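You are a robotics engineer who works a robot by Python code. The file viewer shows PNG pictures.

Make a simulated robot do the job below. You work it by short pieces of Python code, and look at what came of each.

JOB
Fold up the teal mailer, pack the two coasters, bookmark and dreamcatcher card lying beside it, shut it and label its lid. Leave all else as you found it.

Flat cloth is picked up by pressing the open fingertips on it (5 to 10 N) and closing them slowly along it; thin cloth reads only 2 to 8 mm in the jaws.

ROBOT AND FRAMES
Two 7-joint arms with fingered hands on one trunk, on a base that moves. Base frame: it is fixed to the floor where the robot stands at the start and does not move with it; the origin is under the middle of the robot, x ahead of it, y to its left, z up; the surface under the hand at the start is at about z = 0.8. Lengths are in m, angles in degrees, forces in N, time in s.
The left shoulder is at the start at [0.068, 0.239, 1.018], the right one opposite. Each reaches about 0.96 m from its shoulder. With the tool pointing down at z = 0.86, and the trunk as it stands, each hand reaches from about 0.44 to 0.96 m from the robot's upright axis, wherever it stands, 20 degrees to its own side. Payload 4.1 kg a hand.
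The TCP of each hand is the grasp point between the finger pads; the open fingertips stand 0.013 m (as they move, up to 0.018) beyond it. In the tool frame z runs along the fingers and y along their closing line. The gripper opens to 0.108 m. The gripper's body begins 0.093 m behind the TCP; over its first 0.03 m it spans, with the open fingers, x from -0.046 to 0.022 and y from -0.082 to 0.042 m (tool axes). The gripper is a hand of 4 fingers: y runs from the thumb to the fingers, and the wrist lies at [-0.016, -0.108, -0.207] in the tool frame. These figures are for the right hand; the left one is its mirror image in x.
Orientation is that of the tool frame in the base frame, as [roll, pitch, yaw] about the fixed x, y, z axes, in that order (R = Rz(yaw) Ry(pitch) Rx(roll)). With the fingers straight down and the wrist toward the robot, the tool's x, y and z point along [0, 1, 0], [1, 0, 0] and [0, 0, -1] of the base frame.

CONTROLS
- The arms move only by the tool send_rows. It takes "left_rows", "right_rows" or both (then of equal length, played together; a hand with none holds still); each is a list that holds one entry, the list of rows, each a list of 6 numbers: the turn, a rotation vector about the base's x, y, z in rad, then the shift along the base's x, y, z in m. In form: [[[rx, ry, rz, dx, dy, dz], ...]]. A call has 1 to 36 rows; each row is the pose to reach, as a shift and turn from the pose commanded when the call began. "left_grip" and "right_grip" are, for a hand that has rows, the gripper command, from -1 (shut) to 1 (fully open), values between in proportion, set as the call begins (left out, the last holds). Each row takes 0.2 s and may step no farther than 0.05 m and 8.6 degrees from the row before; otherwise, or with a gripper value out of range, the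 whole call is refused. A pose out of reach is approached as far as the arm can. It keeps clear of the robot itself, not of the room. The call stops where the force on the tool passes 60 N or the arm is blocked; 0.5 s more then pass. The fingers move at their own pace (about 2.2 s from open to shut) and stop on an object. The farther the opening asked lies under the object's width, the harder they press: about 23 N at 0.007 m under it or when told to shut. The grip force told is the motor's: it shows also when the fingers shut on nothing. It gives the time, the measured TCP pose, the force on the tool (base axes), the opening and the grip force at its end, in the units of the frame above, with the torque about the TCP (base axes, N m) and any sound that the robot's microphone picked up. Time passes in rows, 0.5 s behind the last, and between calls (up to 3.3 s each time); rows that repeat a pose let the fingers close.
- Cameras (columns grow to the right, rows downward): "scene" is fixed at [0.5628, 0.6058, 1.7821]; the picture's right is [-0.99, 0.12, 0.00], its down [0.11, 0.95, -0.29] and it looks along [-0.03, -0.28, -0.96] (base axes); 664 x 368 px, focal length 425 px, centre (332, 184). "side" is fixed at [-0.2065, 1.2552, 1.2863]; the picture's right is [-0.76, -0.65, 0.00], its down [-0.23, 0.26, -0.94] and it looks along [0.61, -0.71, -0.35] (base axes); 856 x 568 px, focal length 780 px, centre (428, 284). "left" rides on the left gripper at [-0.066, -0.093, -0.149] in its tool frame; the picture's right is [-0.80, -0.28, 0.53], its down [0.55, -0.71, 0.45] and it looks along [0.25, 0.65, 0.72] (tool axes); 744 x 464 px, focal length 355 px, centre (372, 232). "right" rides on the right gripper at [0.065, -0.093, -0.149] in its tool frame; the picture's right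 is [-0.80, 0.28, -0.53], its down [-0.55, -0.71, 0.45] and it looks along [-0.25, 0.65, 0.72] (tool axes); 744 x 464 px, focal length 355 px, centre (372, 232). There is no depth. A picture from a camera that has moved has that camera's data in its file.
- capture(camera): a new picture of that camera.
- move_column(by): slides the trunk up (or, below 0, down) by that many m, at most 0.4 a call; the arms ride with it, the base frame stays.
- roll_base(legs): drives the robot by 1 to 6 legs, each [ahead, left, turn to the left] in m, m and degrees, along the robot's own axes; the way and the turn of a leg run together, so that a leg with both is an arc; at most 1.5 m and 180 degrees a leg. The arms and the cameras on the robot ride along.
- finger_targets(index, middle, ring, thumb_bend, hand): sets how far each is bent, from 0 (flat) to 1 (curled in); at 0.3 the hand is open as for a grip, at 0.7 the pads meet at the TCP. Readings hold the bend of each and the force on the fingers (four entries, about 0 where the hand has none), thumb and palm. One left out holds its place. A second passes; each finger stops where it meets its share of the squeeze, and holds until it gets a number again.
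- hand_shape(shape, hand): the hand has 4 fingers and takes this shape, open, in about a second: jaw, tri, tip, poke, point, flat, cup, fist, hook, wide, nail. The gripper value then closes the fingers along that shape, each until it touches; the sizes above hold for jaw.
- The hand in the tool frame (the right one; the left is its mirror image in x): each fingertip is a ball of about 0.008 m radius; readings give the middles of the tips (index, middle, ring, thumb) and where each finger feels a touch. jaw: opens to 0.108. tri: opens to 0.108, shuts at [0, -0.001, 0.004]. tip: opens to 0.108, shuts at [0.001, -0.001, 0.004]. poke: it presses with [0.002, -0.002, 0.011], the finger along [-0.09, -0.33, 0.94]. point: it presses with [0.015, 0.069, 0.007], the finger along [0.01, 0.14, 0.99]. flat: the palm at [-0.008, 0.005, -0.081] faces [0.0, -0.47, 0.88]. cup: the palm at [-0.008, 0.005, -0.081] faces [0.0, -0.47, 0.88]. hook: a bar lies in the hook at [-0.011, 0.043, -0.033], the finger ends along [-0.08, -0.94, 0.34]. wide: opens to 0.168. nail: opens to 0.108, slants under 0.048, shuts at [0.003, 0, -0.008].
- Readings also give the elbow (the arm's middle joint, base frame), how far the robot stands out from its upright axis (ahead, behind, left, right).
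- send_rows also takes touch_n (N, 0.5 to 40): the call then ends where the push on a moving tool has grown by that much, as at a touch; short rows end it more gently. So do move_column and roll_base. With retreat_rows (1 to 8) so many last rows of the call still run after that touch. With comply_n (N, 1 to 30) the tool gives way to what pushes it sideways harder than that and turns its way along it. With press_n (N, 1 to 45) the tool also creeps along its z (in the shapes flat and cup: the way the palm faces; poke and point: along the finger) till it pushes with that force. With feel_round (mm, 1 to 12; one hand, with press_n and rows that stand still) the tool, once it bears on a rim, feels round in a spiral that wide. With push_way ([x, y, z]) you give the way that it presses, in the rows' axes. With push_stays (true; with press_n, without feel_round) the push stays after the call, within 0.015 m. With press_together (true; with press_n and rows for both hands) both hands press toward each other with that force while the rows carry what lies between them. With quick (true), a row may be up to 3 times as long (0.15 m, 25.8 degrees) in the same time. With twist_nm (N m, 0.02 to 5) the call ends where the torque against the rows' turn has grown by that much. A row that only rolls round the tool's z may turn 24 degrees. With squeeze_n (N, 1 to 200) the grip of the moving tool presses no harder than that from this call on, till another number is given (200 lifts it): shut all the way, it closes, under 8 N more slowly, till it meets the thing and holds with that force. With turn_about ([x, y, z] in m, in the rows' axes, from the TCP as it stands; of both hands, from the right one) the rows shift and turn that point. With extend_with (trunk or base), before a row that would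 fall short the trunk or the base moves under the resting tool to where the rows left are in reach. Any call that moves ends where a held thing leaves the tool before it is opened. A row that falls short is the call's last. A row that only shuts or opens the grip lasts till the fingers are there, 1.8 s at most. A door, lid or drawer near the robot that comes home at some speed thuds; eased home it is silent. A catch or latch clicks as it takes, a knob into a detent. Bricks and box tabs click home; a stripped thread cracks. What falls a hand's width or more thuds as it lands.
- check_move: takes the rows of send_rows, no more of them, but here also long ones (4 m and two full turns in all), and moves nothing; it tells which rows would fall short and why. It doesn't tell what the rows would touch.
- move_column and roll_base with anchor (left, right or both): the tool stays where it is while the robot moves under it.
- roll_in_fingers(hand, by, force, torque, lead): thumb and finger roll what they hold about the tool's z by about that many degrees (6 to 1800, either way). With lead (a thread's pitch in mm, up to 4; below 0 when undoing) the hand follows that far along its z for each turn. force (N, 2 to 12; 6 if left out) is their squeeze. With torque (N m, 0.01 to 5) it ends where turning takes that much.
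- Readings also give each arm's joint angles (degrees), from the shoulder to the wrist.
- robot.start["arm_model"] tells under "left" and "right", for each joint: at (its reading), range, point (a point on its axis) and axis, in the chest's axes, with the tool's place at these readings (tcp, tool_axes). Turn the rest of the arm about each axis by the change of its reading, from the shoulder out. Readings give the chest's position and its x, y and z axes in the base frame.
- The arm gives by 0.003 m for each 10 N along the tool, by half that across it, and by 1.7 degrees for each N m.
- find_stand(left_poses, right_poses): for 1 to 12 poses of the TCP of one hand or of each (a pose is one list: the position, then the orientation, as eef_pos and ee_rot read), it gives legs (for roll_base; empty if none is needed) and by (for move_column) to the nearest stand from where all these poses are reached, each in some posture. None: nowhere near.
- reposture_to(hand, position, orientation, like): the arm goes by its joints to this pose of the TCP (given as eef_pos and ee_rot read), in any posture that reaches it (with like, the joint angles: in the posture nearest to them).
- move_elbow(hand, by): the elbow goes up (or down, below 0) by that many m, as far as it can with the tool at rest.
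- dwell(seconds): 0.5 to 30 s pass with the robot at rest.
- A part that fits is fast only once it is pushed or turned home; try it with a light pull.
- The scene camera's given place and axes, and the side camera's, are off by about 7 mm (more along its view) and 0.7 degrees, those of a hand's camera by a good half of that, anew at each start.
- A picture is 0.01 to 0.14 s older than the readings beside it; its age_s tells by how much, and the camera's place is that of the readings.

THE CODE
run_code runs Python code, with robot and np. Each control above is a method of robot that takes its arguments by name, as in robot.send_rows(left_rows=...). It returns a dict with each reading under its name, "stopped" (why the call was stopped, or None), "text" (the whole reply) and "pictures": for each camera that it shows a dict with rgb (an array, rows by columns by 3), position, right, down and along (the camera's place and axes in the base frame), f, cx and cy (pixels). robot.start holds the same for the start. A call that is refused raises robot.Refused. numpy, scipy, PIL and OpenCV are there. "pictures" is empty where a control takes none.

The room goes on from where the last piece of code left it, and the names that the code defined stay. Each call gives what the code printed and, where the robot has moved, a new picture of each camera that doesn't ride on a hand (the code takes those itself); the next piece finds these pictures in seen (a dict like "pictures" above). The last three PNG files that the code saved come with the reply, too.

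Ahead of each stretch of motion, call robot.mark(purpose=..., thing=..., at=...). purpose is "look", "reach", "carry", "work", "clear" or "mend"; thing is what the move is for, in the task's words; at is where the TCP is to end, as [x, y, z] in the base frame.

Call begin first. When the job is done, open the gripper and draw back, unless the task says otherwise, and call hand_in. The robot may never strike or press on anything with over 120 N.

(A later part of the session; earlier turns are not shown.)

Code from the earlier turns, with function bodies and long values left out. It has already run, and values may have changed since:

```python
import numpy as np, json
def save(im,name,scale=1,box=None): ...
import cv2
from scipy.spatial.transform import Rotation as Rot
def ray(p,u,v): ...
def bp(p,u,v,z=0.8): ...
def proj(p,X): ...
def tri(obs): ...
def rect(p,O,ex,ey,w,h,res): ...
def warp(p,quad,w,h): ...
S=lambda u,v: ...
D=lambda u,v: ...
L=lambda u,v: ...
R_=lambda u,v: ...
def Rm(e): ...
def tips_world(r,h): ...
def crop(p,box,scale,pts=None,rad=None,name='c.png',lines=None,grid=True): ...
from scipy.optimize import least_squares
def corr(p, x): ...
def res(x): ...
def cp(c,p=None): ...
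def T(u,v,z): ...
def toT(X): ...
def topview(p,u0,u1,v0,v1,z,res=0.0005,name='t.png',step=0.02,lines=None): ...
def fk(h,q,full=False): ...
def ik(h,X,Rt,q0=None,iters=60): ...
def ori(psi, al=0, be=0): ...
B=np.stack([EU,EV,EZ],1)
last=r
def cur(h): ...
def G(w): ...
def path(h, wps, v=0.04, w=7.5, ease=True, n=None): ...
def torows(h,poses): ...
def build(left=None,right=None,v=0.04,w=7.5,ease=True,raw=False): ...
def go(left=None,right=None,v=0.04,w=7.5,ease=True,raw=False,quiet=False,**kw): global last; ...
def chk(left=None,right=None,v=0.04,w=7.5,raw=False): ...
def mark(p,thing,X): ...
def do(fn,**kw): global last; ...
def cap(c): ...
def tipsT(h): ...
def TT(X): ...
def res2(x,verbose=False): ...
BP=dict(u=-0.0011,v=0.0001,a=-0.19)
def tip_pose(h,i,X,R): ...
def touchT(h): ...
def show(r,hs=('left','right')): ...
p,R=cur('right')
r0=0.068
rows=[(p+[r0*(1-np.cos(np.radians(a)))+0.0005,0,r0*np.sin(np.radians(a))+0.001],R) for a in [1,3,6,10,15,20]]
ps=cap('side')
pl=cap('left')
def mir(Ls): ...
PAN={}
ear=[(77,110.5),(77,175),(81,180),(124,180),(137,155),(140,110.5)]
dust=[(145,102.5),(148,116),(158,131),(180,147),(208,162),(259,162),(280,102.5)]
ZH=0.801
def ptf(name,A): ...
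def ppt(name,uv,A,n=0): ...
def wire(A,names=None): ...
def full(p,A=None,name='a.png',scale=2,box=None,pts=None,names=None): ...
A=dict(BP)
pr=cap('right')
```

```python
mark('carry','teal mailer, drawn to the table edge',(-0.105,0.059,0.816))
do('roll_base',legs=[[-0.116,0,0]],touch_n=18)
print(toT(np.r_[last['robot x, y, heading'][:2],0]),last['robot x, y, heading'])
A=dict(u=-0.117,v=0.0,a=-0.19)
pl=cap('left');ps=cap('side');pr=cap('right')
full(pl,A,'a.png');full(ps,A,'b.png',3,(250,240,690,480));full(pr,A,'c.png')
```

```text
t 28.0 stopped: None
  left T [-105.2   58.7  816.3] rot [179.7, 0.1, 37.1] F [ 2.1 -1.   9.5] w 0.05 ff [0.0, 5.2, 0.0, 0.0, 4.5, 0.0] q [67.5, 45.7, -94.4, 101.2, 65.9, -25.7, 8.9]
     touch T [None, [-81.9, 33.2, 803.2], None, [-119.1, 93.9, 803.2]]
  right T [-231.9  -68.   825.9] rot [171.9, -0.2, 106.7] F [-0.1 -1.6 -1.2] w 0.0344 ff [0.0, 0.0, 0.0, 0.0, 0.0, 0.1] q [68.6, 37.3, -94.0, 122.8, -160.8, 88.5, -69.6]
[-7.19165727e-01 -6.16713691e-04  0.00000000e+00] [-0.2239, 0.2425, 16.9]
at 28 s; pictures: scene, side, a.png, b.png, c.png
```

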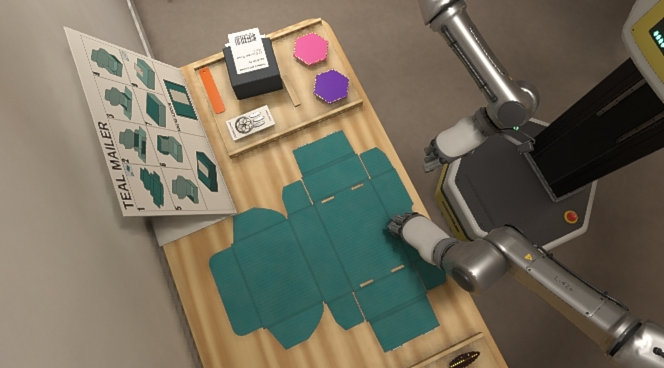

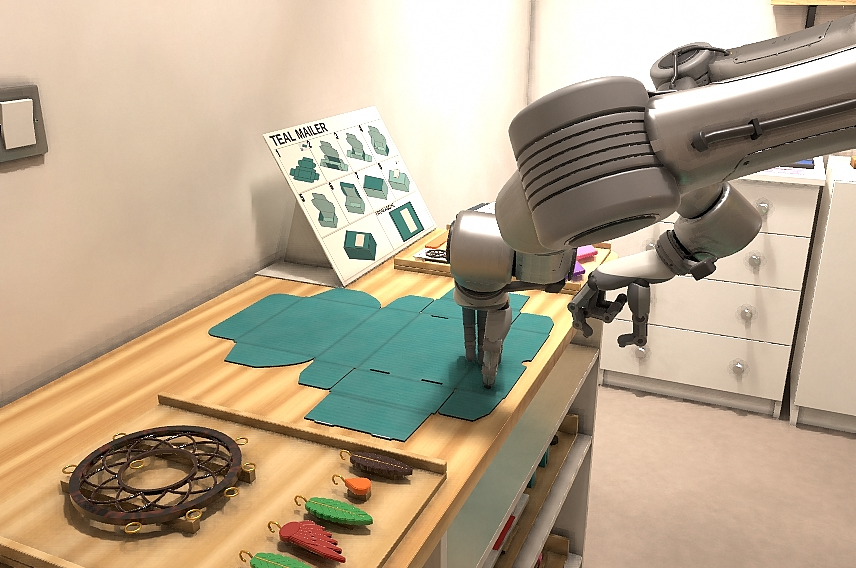

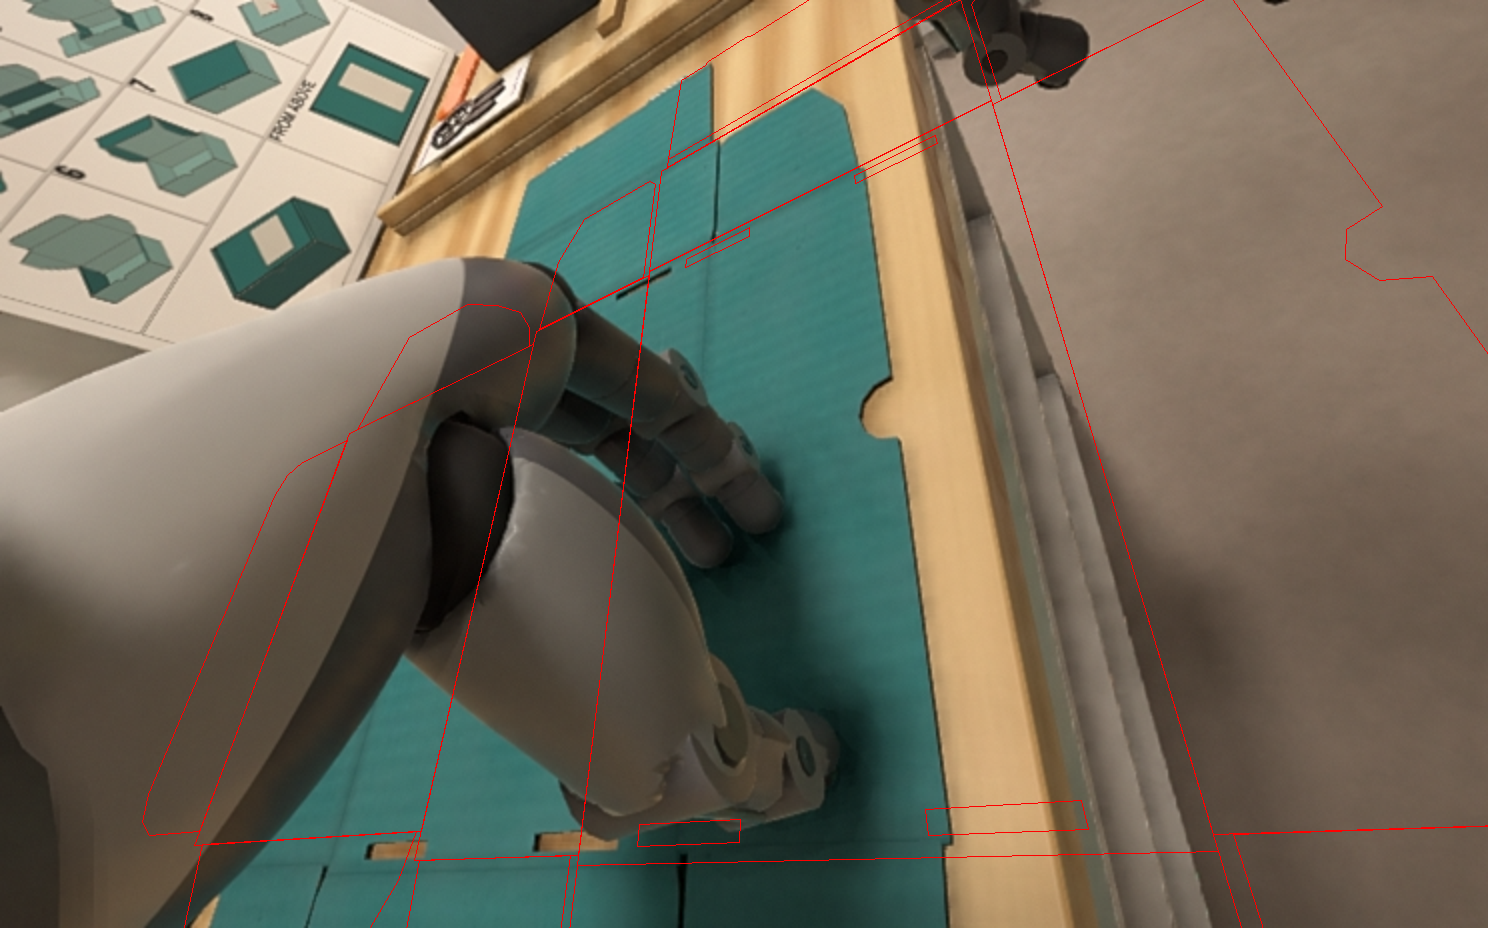

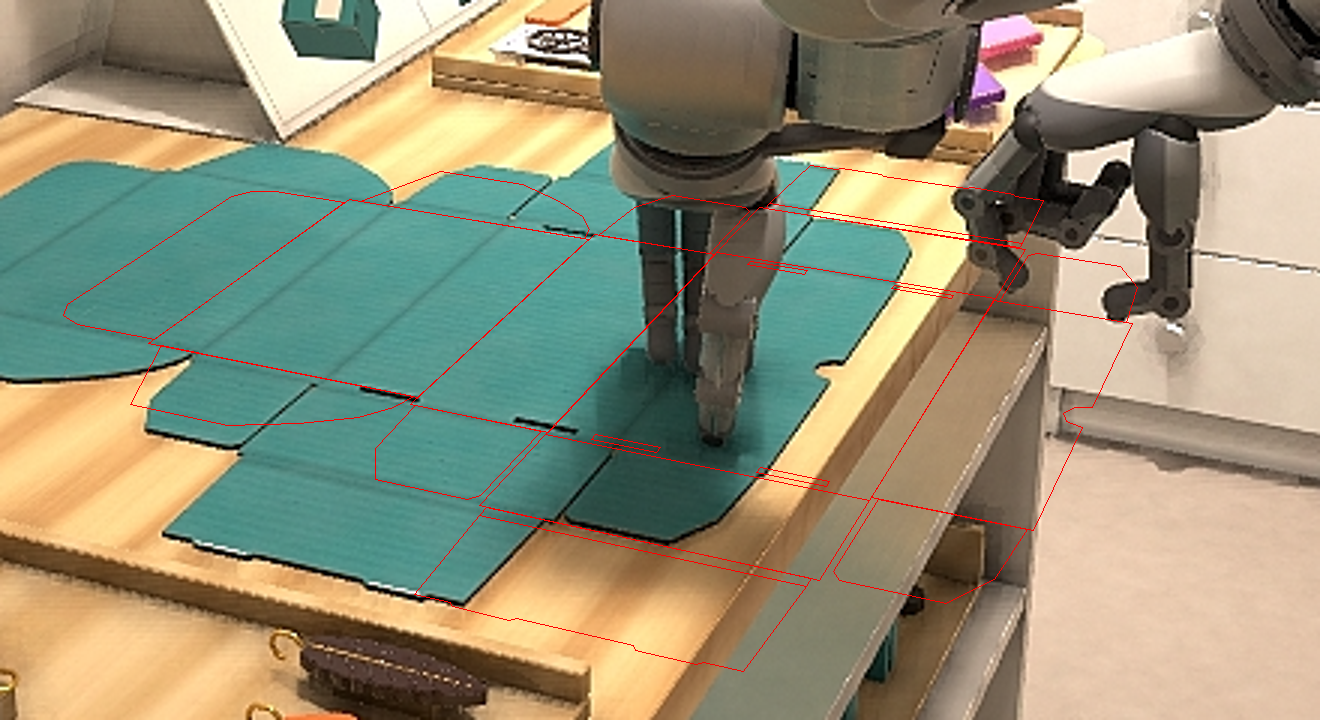

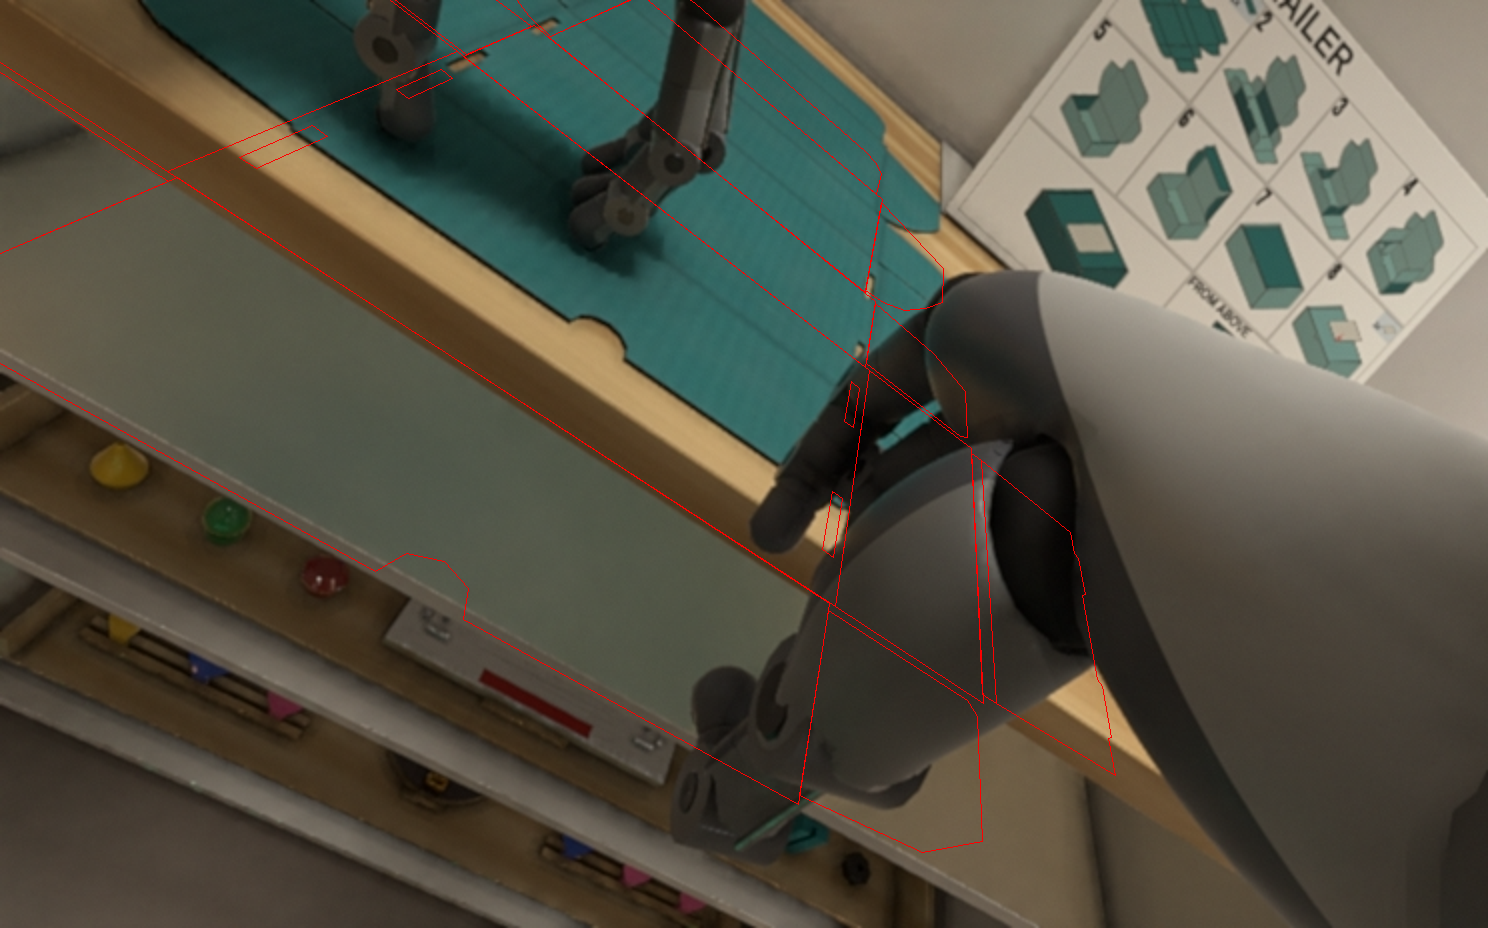

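```python
mark('mend','teal mailer',(0.012,0.035,0.8155))
go(left=[((-0.09,0.056,0.832),ori(-70)),((-0.005,0.038,0.832),ori(-70)),((0.012,0.035,0.816),ori(-70))],v=0.025,left_grip=1.0)
p,R=cur('left');go(left=[(p,R)]*4,raw=True,press_n=10)
print(last['left_fingertips'],last['left_touch'])
mark('carry','teal mailer, drawn to the table edge',(-0.104,0.035,0.814))
p,R=cur('left');go(left=[(p+[-d,0,0],R) for d in (0.003,0.009,0.017,0.025,0.03)],raw=True,press_n=10,push_stays=True)
A=dict(u=-0.031,v=0.0,a=-0.19)
ps=cap('side');full(ps,A,'b.png',3,(190,240,630,480))
```

```text
t 29.9 stopped: None
  left T [ 10.8  36.6 815.8] rot [179.8, -0.1, 36.9] F [-0.8  0.5  1.8] w 0.1041 ff [0.0, 1.8, 0.1, 0.0, 0.1, 0.0] q [71.4, 31.3, -87.1, 69.9, 101.1, -33.2, -27.8]
     touch T [None, [43.8, -20.0, 802.8], None, None]
  right T [-232.4  -68.3  826. ] rot [171.9, -0.2, 106.7] F [0.  0.5 0. ] w 0.0344 ff [0.0, 0.0, 0.0, 0.1, 0.0, 0.0] q [68.4, 37.2, -94.1, 122.7, -161.1, 88.5, -69.5]
t 31.2 stopped: None
  left T [ 11.5  35.3 814.6] rot [178.9, -0.3, 36.8] F [-3.1  1.2  9.6] w 0.104 ff [0.0, 9.7, 0.0, 0.0, 0.2, 0.0] q [70.7, 31.3, -86.4, 69.6, 101.2, -32.7, -28.8]
     touch T [None, [42.7, -21.0, 803.2], None, None]
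  right T [-233.3  -67.9  825.6] rot [171.8, -0.2, 106.7] F [0.5 0.2 0. ] w 0.0344 ff [0.0, 0.0, 0.0, 0.1, 0.0, 0.1] q [68.4, 37.2, -94.1, 122.6, -161.1, 88.4, -69.5]
[[-0.0098, 0.0611, 0.0036], [0.0093, 0.0611, 0.0039], [0.0281, 0.0617, 0.0014], [0.007, -0.0609, 0.0018]] [None, [0.01, 0.0633, 0.0127], None, None]
t 32.7 stopped: None
  left T [-17.1  35.  813.2] rot [178.8, -0.5, 37.2] F [ 3.1 -0.3  9.9] w 0.1044 ff [0.1, 8.1, 0.1, 0.0, 1.0, 0.1] q [71.3, 35.0, -91.0, 79.1, 93.6, -27.6, -17.9]
     touch T [None, [15.6, -26.8, 802.4], None, [-31.9, 95.5, 802.6]]
  right T [-232.9  -68.2  825.5] rot [171.9, -0.2, 106.7] F [ 0.3 -0.4 -0.3] w 0.0344 ff [0.0, 0.0, 0.0, 0.0, 0.0, 0.1] q [68.4, 37.2, -94.1, 122.7, -161.1, 88.4, -69.5]
  >> left_still pressing with: 10
at 33 s; pictures: scene, side, b.png
```

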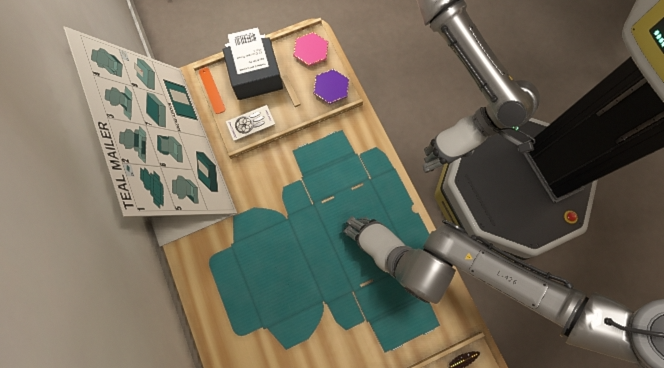

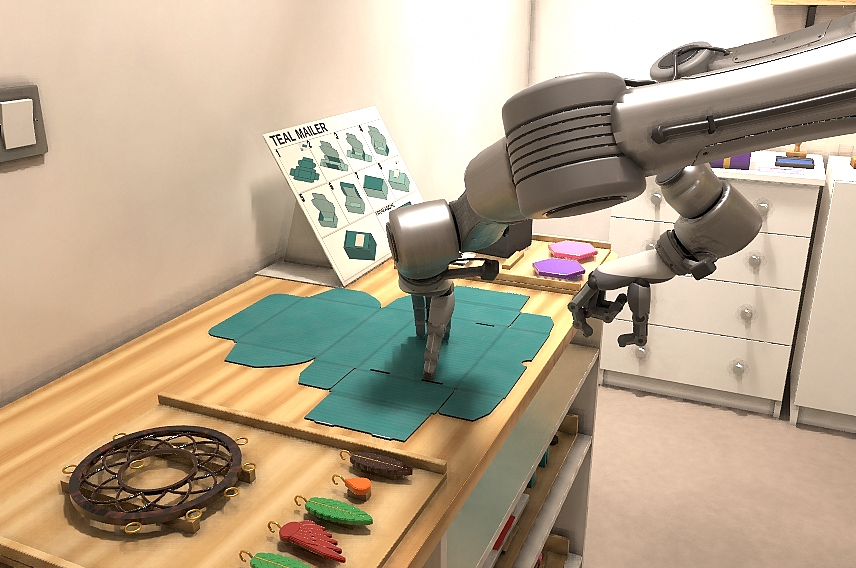

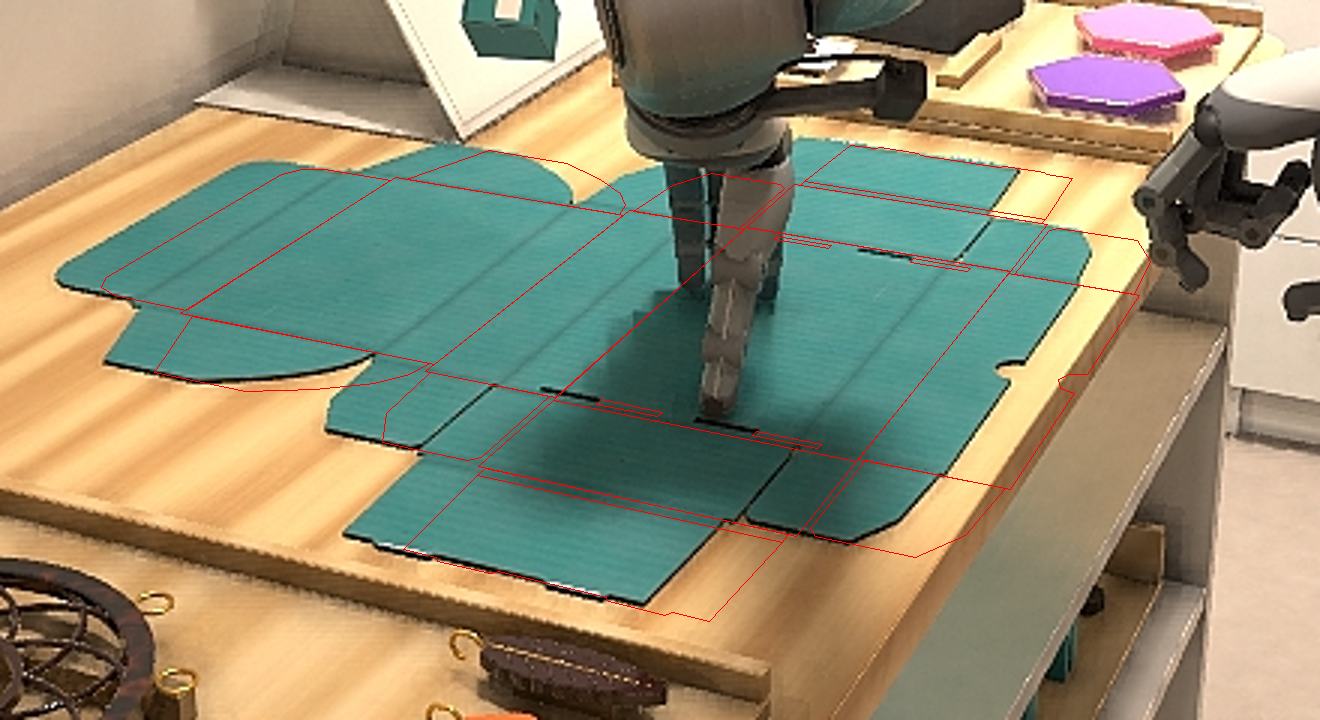

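```python
mark('mend','teal mailer',(0.01,0.04,0.795))
do('hand_shape',shape='wide',hand='left')
print(last['left_fingertips'],tipsT('left').round(4))
```

```text
t 33.6 stopped: None
  left T [-19.7  37.6 808.7] rot [180.0, 0.0, 36.7] F [-0.4 -0.4  0.4] w 0.1563 ff [0.0, 0.0, 0.0, 0.0, 0.0, 0.0] q [71.3, 34.7, -91.2, 78.8, 94.0, -28.6, -18.3]
  right T [-233.2  -69.3  826.6] rot [171.9, -0.2, 106.7] F [ 0.1 -0.1 -0.5] w 0.0344 ff [0.1, 0.1, 0.0, 0.0, 0.0, 0.0] q [68.4, 37.2, -94.1, 122.8, -161.1, 88.6, -69.5]
[[-0.009, 0.0894, -0.0187], [0.0098, 0.0895, -0.0166], [0.0283, 0.0883, -0.0193], [0.0092, -0.0885, -0.0141]] [[ 0.0022 -0.0495  0.8274]
 [ 0.0199 -0.0432  0.8253]
 [ 0.0369 -0.0358  0.828 ]
 [-0.0411  0.124   0.8228]]
at 34 s; pictures: scene, side
```

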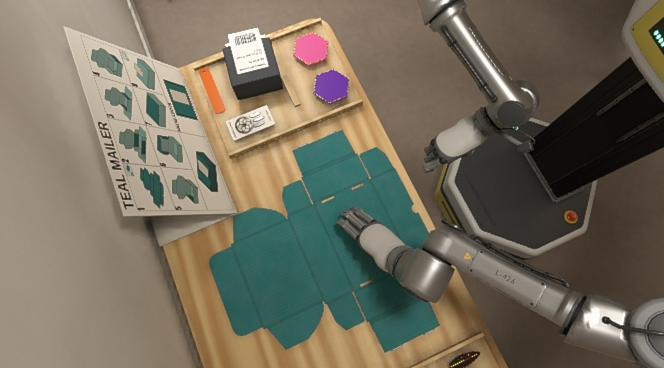

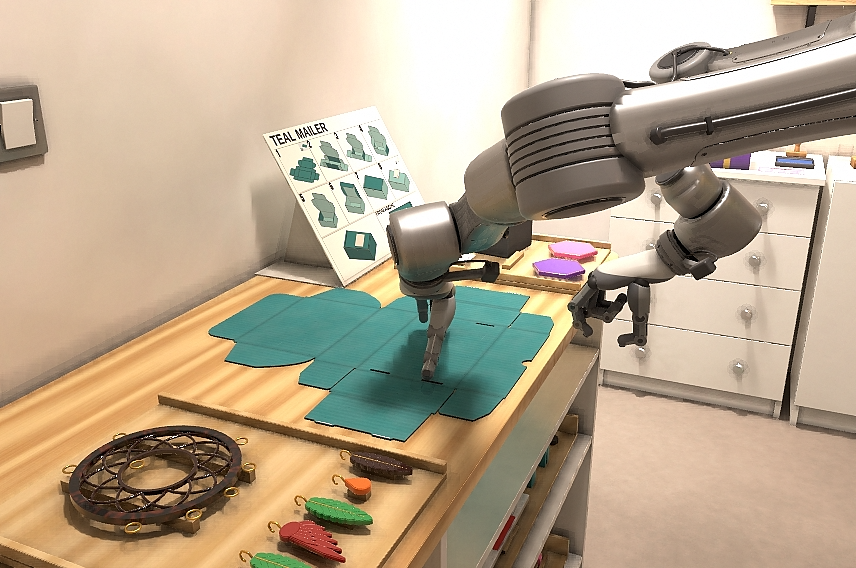

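```python
mark('reach','teal mailer',(0.005,0.055,0.795))
go(left=[((0.005,0.055,0.797),ori(-70,-1))],v=0.02)
p,R=cur('left');go(left=[(p,R)]*4,raw=True,press_n=8)
print(last['left_fingertips'],last['left_touch'])
mark('carry','teal mailer, drawn to the table edge',(-0.11,0.055,0.794))
p,R=cur('left');go(left=[(p+[-d,0,0],R) for d in (0.003,0.009,0.017,0.025,0.03)],raw=True,press_n=8,push_stays=True)
A=dict(u=-0.031,v=0.0,a=-0.19)
ps=cap('side');full(ps,A,'b.png',3,(190,240,630,480))
```

```text
t 35.6 stopped: None
  left T [  5.1  54.2 796.1] rot [-179.0, 0.0, 36.8] F [-0.3  0.3  0.2] w 0.1656 ff [0.1, 0.1, 0.0, 0.0, 0.0, 0.1] q [69.3, 32.0, -86.6, 69.6, 100.3, -33.8, -29.3]
  right T [-233.2  -69.3  826.3] rot [171.9, -0.2, 106.7] F [ 0.2 -0.6  0. ] w 0.0344 ff [0.1, 0.1, 0.1, 0.1, 0.0, 0.0] q [68.4, 37.2, -94.1, 122.7, -161.1, 88.5, -69.5]
t 36.6 stopped: None
  left T [  5.1  54.1 792.2] rot [-179.4, -0.2, 37.0] F [-0.4  0.2  7.6] w 0.1678 ff [0.2, 4.1, 0.0, 0.1, 3.3, 0.0] q [68.7, 31.5, -86.2, 68.7, 100.2, -33.5, -30.1]
     touch T [None, [48.6, -34.7, 803.6], None, [-16.1, 142.4, 803.6]]
  right T [-233.6  -69.2  826.5] rot [171.9, -0.2, 106.7] F [-0.4  0.  -0.5] w 0.0344 ff [0.0, 0.0, 0.0, 0.0, 0.1, 0.1] q [68.4, 37.2, -94.1, 122.6, -161.1, 88.4, -69.5]
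[[-0.0089, 0.0922, -0.0187], [0.0086, 0.092, -0.0197], [0.0276, 0.0917, -0.0234], [0.0116, -0.091, -0.0168]] [None, [0.0103, 0.0982, -0.0124], None, [0.0105, -0.0903, -0.0104]]
t 38.1 stopped: None
  left T [-23.2  53.6 793. ] rot [-179.4, -0.3, 36.7] F [ 3.4 -0.2  8.3] w 0.1678 ff [0.0, 4.9, 0.0, 0.0, 3.1, 0.0] q [69.0, 35.5, -90.3, 78.4, 92.9, -29.0, -20.0]
     touch T [None, [19.1, -34.5, 803.8], None, [-43.9, 141.4, 804.0]]
  right T [-233.3  -69.2  826.4] rot [171.9, -0.2, 106.7] F [-0.8 -0.6  0.3] w 0.0344 ff [0.0, 0.0, 0.1, 0.0, 0.0, 0.0] q [68.4, 37.2, -94.1, 122.7, -161.1, 88.4, -69.5]
  >> left_still pressing with: 8
at 38 s; pictures: scene, side, b.png
```

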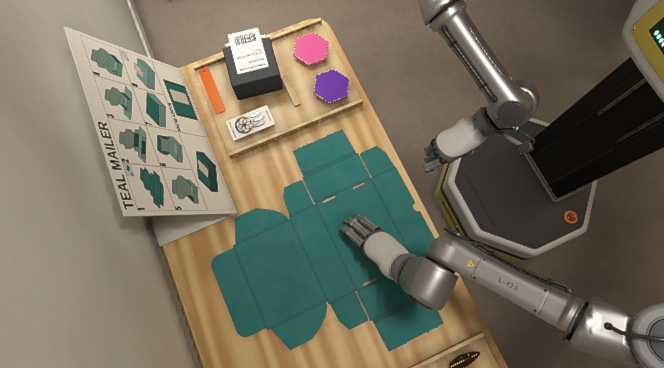

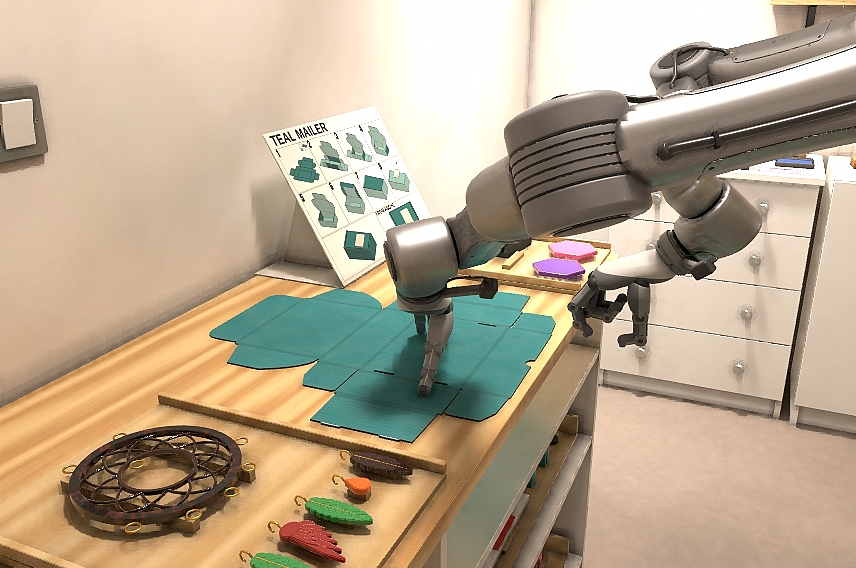

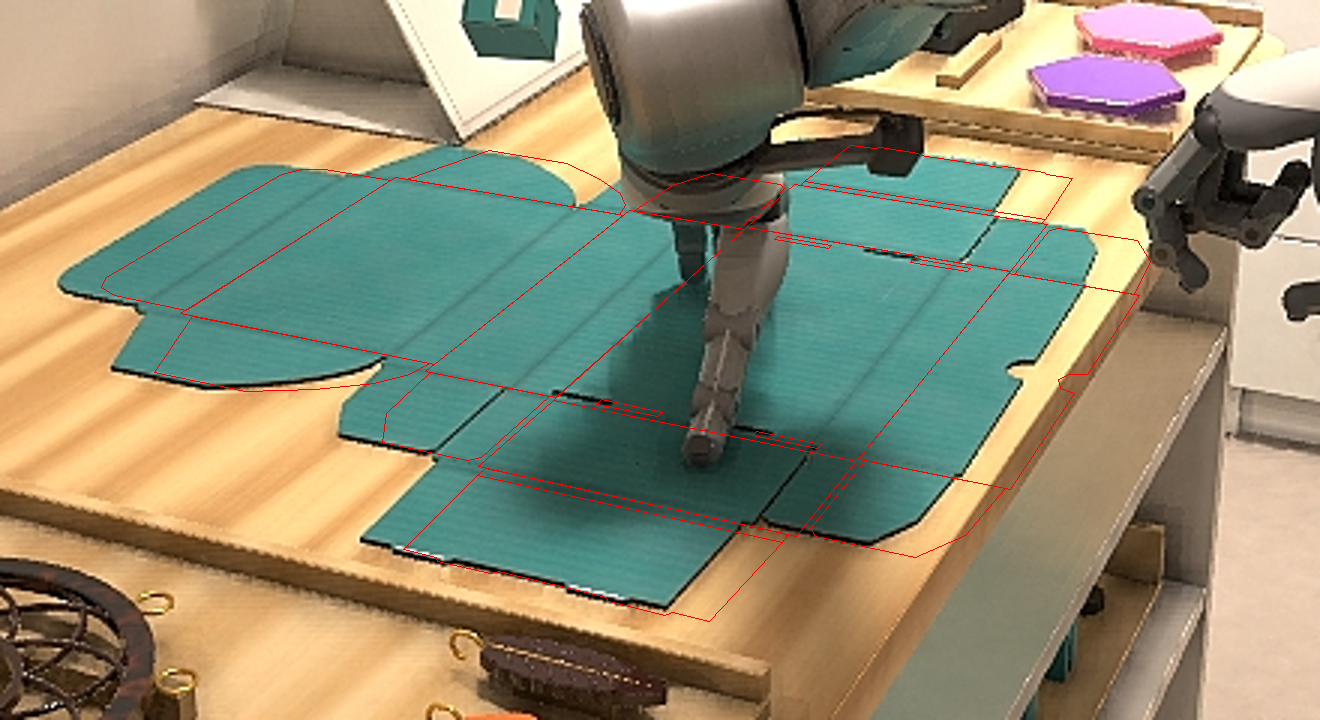

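```python
from scipy.ndimage import map_coordinates, gaussian_filter
def tealmap(p):
    im=np.asarray(p['rgb']).astype(float)+3;r_,g_,b_=im[...,0],im[...,1],im[...,2]
    return (g_+b_-2*r_)/(r_+g_+b_+20)
def outline_samples(names,step=8):
    out=[]
    for k in names:
        poly=np.array(PAN[k][2],float);c=poly.mean(0)
        for i in range(len(poly)):
            a,b=poly[i],poly[(i+1)%len(poly)];Ln=np.linalg.norm(b-a)
            if Ln<10: continue
            t=(b-a)/Ln;n=np.array([t[1],-t[0]]);n*=np.sign(n@((a+b)/2-c))
            for s in np.arange(4,Ln-3,step): out.append((k,a+t*s,n))
    return out
def fit(pics,A,free,names=None,search=(10,5,3),verbose=True):
    A=dict(A);names=names or list(PAN);sm=outline_samples(names)
    byp={k:(np.array([s[1] for s in sm if s[0]==k]),np.array([s[2] for s in sm if s[0]==k])) for k in names if any(s[0]==k for s in sm)}
    def pj(p,A,off=0): return np.vstack([proj(p,TT(np.atleast_2d(ppt(k,a+off*n,A,0.5)))) for k,(a,n) in byp.items()])
    TM=[tealmap(p) for p in pics];sc=np.array([0.001 if f in('u','v','z') else 1 for f in free])
    for sr in search:
        ob=[]
        for p,tm in zip(pics,TM):
            x0=pj(p,A);nn=pj(p,A,1)-x0
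            tt=np.vstack([proj(p,TT(np.atleast_2d(ppt(k,a+np.c_[-n[:,1],n[:,0]],A,0.5)))) for k,(a,n) in byp.items()])-x0
            tt/=np.linalg.norm(tt,axis=1)[:,None]+1e-9;N=np.c_[tt[:,1],-tt[:,0]];N*=np.sign((N*nn).sum(1))[:,None]
            ss=np.arange(-sr-2,sr+2.01,0.25);X=x0[:,None]+ss[None,:,None]*N[:,None]
            pr_=map_coordinates(tm,[X[...,1]-0.5,X[...,0]-0.5],order=1,cval=np.nan)
            g=pr_[:,:-16]-pr_[:,16:];g=np.nan_to_num(g,nan=-1);g[(pr_[:,:-16]<0.15)|(pr_[:,16:]>-0.05)]=-1
            j=g.argmax(1);ok=g.max(1)>0.3;e=np.zeros(len(j))
            for i in np.where(ok)[0]:
                seg=pr_[i,j[i]:j[i]+17];mid=(seg[0]+seg[-1])/2;e[i]=ss[j[i]]+0.25*(np.sum(seg>mid)-0.5)
            ob.append((p,ok,x0+e[:,None]*N,N))
        def rs(z):
            A2=dict(A);A2.update({f:A.get(f,0)+z[i]*sc[i] for i,f in enumerate(free)})
            return np.concatenate([((pj(p,A2)-xe)*N).sum(1)[ok] for p,ok,xe,N in ob]+[z*0.02])
        so=least_squares(rs,np.zeros(len(free)),loss='soft_l1',f_scale=0.7)
        A.update({f:float(A.get(f,0)+so.x[i]*sc[i]) for i,f in enumerate(free)})
    if verbose: print('fit n',[int(o[1].sum()) for o in ob],'rms %.2f'%np.sqrt(np.mean(so.fun**2)),{f:round(A[f]/s,1) for f,s in zip(free,sc)})
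    return A
mark('mend','teal mailer',(-0.023,0.054,0.793))
do('finger_targets',index=0.02,middle=0.02,ring=0.02,hand='left')
print(last['left_fingertips'],last.get('left_touch'),tipsT('left').round(4))
pS=cap('scene');ps=cap('side')
A=fit([pS,ps],dict(u=-0.006,v=0,a=0.5),['u','v','a'])
full(pS,A,'a.png',3,(180,110,480,368));full(ps,A,'b.png',3,(190,240,630,480))
```

```text
t 39.4 stopped: None
  left T [-24.4  54.5 792.2] rot [-180.0, -0.4, 36.8] F [1.5 0.5 8.8] w 0.1761 ff [0.1, 2.5, 0.1, 0.0, 6.1, 0.0] q [68.7, 35.7, -90.1, 78.7, 93.0, -28.5, -20.3]
     touch T [None, [20.8, -36.4, 802.4], None, [-46.3, 143.3, 802.0]]
  right T [-233.6  -68.8  826.4] rot [171.9, -0.2, 106.7] F [-0.7 -0.3  0.7] w 0.0344 ff [0.0, 0.0, 0.1, 0.1, 0.0, 0.1] q [68.4, 37.2, -94.1, 122.6, -161.0, 88.4, -69.5]
[[-0.0106, 0.0993, -0.0214], [0.0104, 0.1012, -0.0159], [0.0343, 0.0958, -0.017], [0.0116, -0.091, -0.0168]] [None, [0.0116, 0.1009, -0.0101], None, [0.0098, -0.0909, -0.0097]] [[-7.000e-04 -4.250e-02  8.135e-01]
 [ 1.980e-02 -3.710e-02  8.082e-01]
 [ 4.040e-02 -2.390e-02  8.094e-01]
 [-4.470e-02  1.440e-01  8.091e-01]]
fit n [224, 209] rms 0.64 {'u': np.float64(-5.8), 'v': np.float64(-0.5), 'a': np.float64(1.2)}
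at 39 s; pictures: scene, side, a.png, b.png
```

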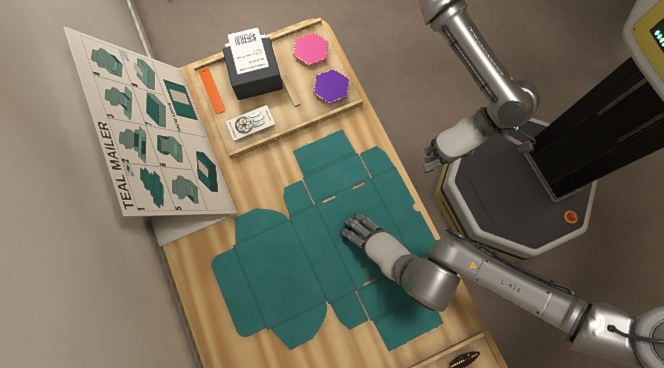

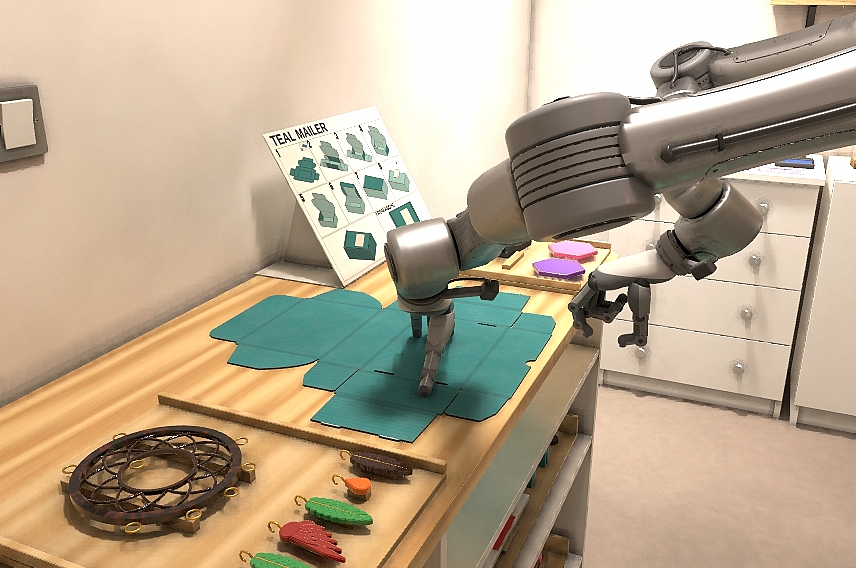

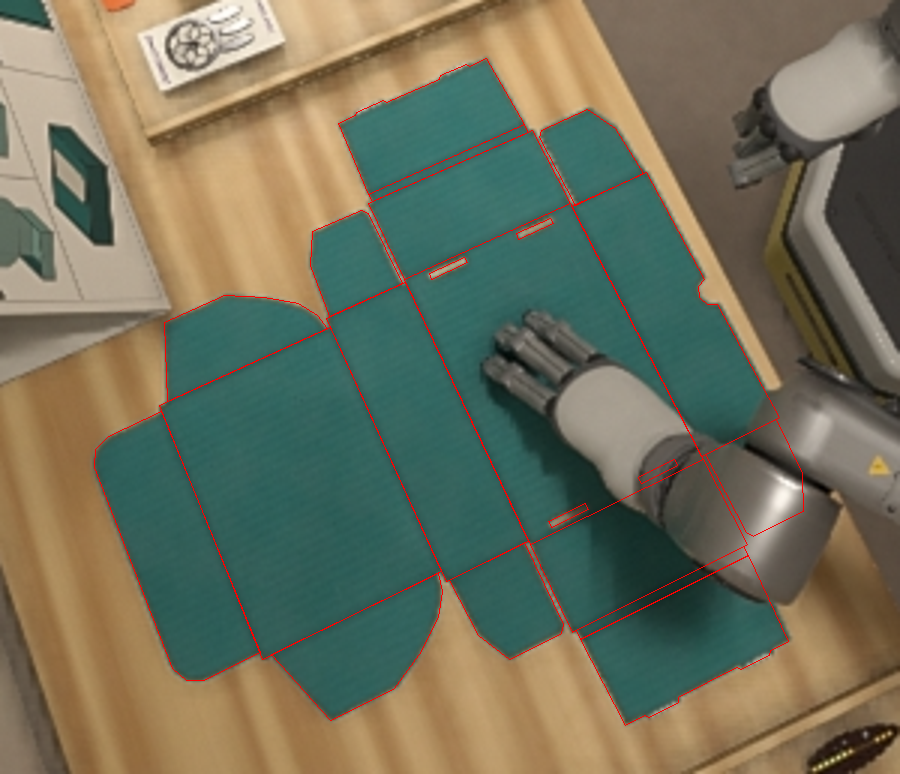

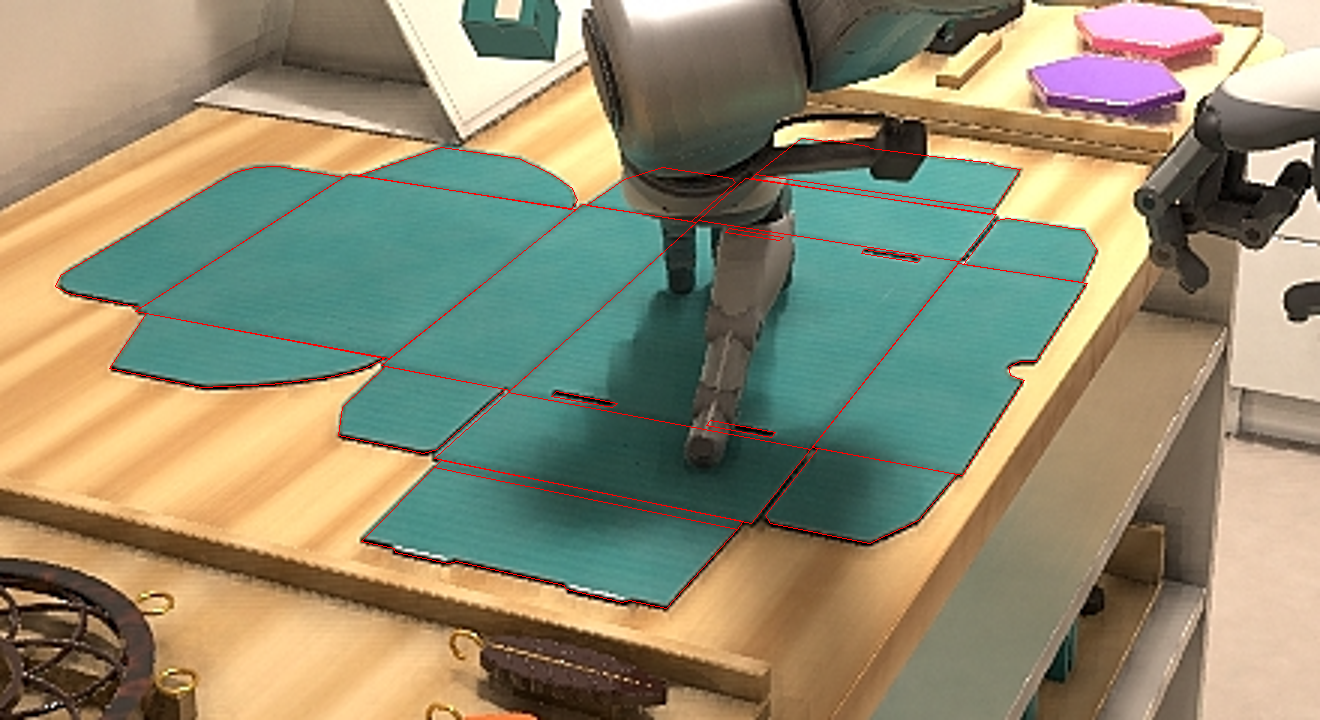

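```python
def Rz(a): return Rot.from_euler('z',a,degrees=True).as_matrix()
def Ru(a): return Rot.from_euler('x',a,degrees=True).as_matrix()
def Rv(a): return Rot.from_euler('y',a,degrees=True).as_matrix()
mark('carry','teal mailer, drawn to the table edge',(-0.134,0.054,0.793))
p,R=cur('left');go(left=[(p+[-d,0,0],R) for d in (0.003,0.009,0.017,0.025,0.03)],raw=True,press_n=8,push_stays=True)
pS=cap('scene');ps=cap('side')
best=fit([pS,ps],dict(A,u=A['u']-0.026),['u','v','a'],search=(14,8,3))
full(ps,best,'b.png',3,(190,240,630,480))
```

```text
t 40.8 stopped: None
  left T [-52.6  54.5 789.9] rot [-178.8, -0.3, 36.8] F [3.4 0.6 8.2] w 0.1795 ff [0.0, 2.2, 0.1, 0.0, 5.1, 0.0] q [68.8, 38.4, -93.5, 86.4, 82.9, -26.5, -8.6]
     touch T [None, [-4.2, -44.4, 802.2], None, [-73.7, 142.4, 801.9]]
  right T [-233.4  -69.1  826.5] rot [171.9, -0.2, 106.7] F [ 1.2 -0.2 -0.6] w 0.0344 ff [0.0, 0.0, 0.0, 0.0, 0.0, 0.0] q [68.4, 37.2, -94.1, 122.7, -161.1, 88.4, -69.5]
  >> left_still pressing with: 8
fit n [230, 211] rms 0.74 {'u': np.float64(-22.7), 'v': np.float64(-0.3), 'a': np.float64(2.4)}
at 41 s; pictures: scene, side, b.png
```

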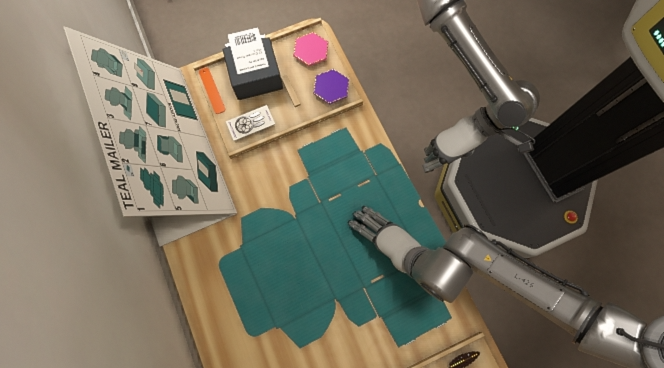

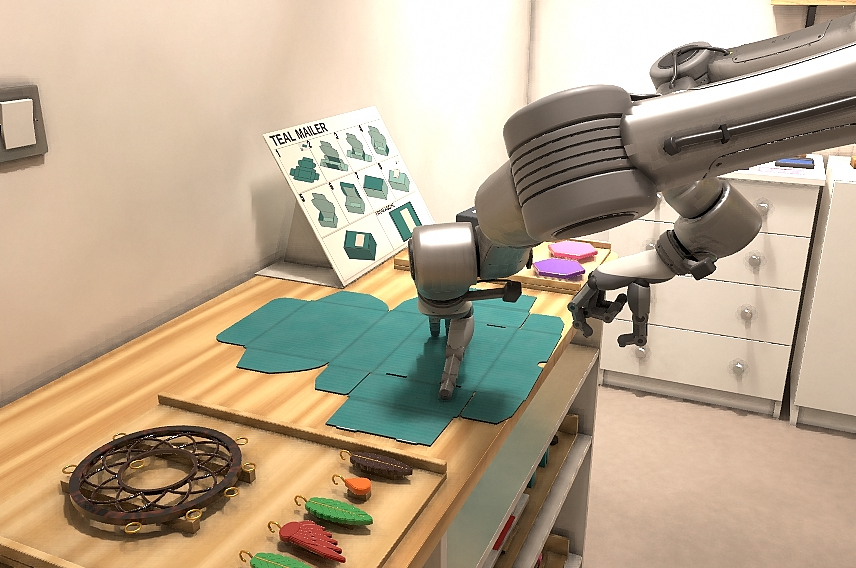

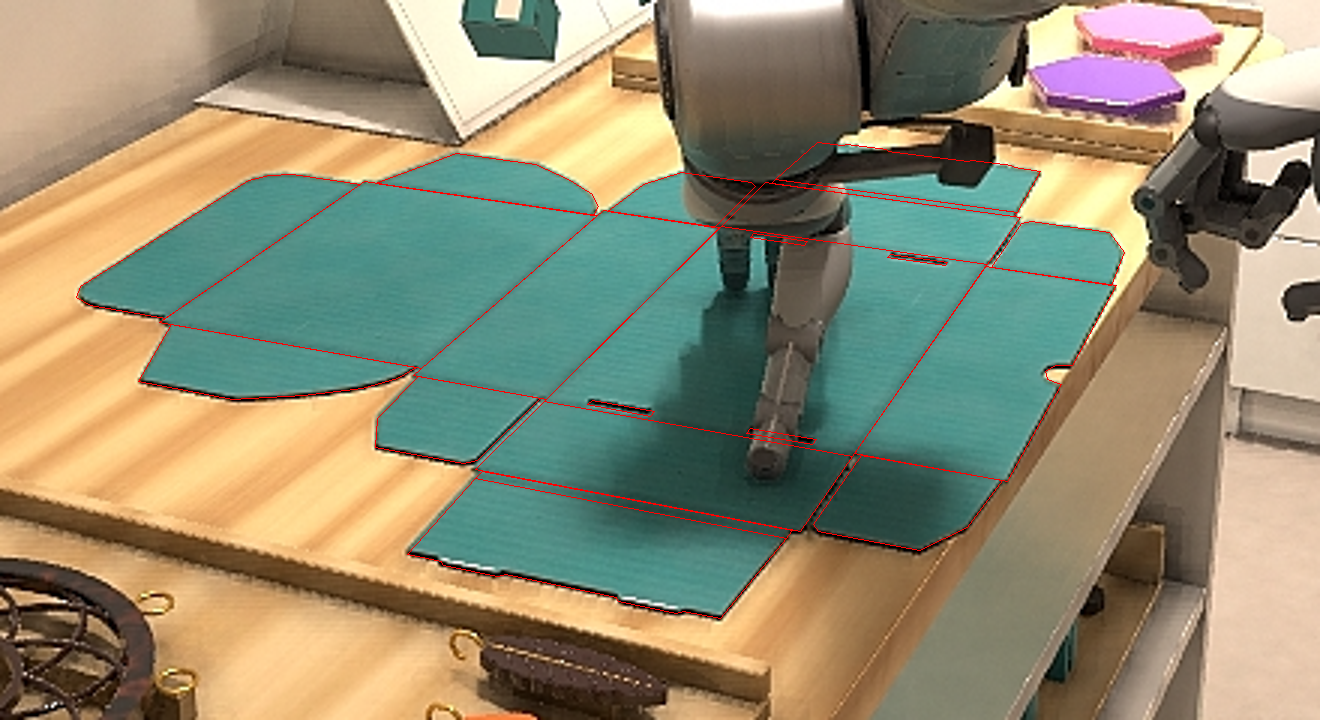

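```python
mark('carry','teal mailer, drawn to the table edge',(-0.139,0.054,0.79))
p,R=cur('left');fr=np.array([0.05,0.15,0.28,0.42,0.56,0.70,0.83,0.93,1.0])
go(left=[(p+[-0.087*f,0,0],Rz(-5.5*f)@R) for f in fr],raw=True,press_n=8,push_stays=True)
pS=cap('scene');ps=cap('side')
def teal_score(p,A):
    tm=tealmap(p);m=np.zeros(tm.shape,np.uint8)
    for k,v_ in PAN.items(): cv2.fillPoly(m,[np.int32(proj(p,TT(ppt(k,v_[2],A)))*8)],1,shift=3)
    return np.clip(tm,-0.15,0.15)[m>0].sum()
cands=[dict(u=u,v=0,a=a) for u in np.arange(-0.12,-0.03,0.005) for a in (-3,-1,1,3,5)]
A=max(cands,key=lambda a:teal_score(pS,a)+teal_score(ps,a));print(A)
A=fit([pS,ps],A,['u','v','a'],search=(8,5,3))
full(ps,A,'b.png',3,(230,240,670,500));full(pS,A,'a.png',3,(200,90,500,368))
```

```text
t 43.3 stopped: stopped in row 9 (left hand): the held thing left the tool; the commanded pose is now the measured one
  left T [-137.5   55.2  791. ] rot [-178.1, -0.6, 31.5] F [0.5 0.8 2.8] w 0.1795 ff [0.0, 1.5, 0.0, 0.1, 1.7, 0.0] q [64.1, 44.4, -93.6, 102.8, 63.9, -28.8, 4.4]
     touch T [None, [-97.4, -51.5, 803.0], None, [-150.7, 144.1, 802.8]]
  right T [-233.3  -69.   826.5] rot [171.9, -0.2, 106.7] F [-0.7  0.4  0.2] w 0.0344 ff [0.1, 0.0, 0.0, 0.0, 0.0, 0.1] q [68.4, 37.2, -94.1, 122.6, -161.0, 88.4, -69.5]
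{'u': np.float64(-0.07999999999999996), 'v': 0, 'a': 5}
fit n [214, 203] rms 0.65 {'u': np.float64(-78.6), 'v': np.float64(4.9), 'a': np.float64(7.4)}
at 43 s; pictures: scene, side, b.png, a.png
```

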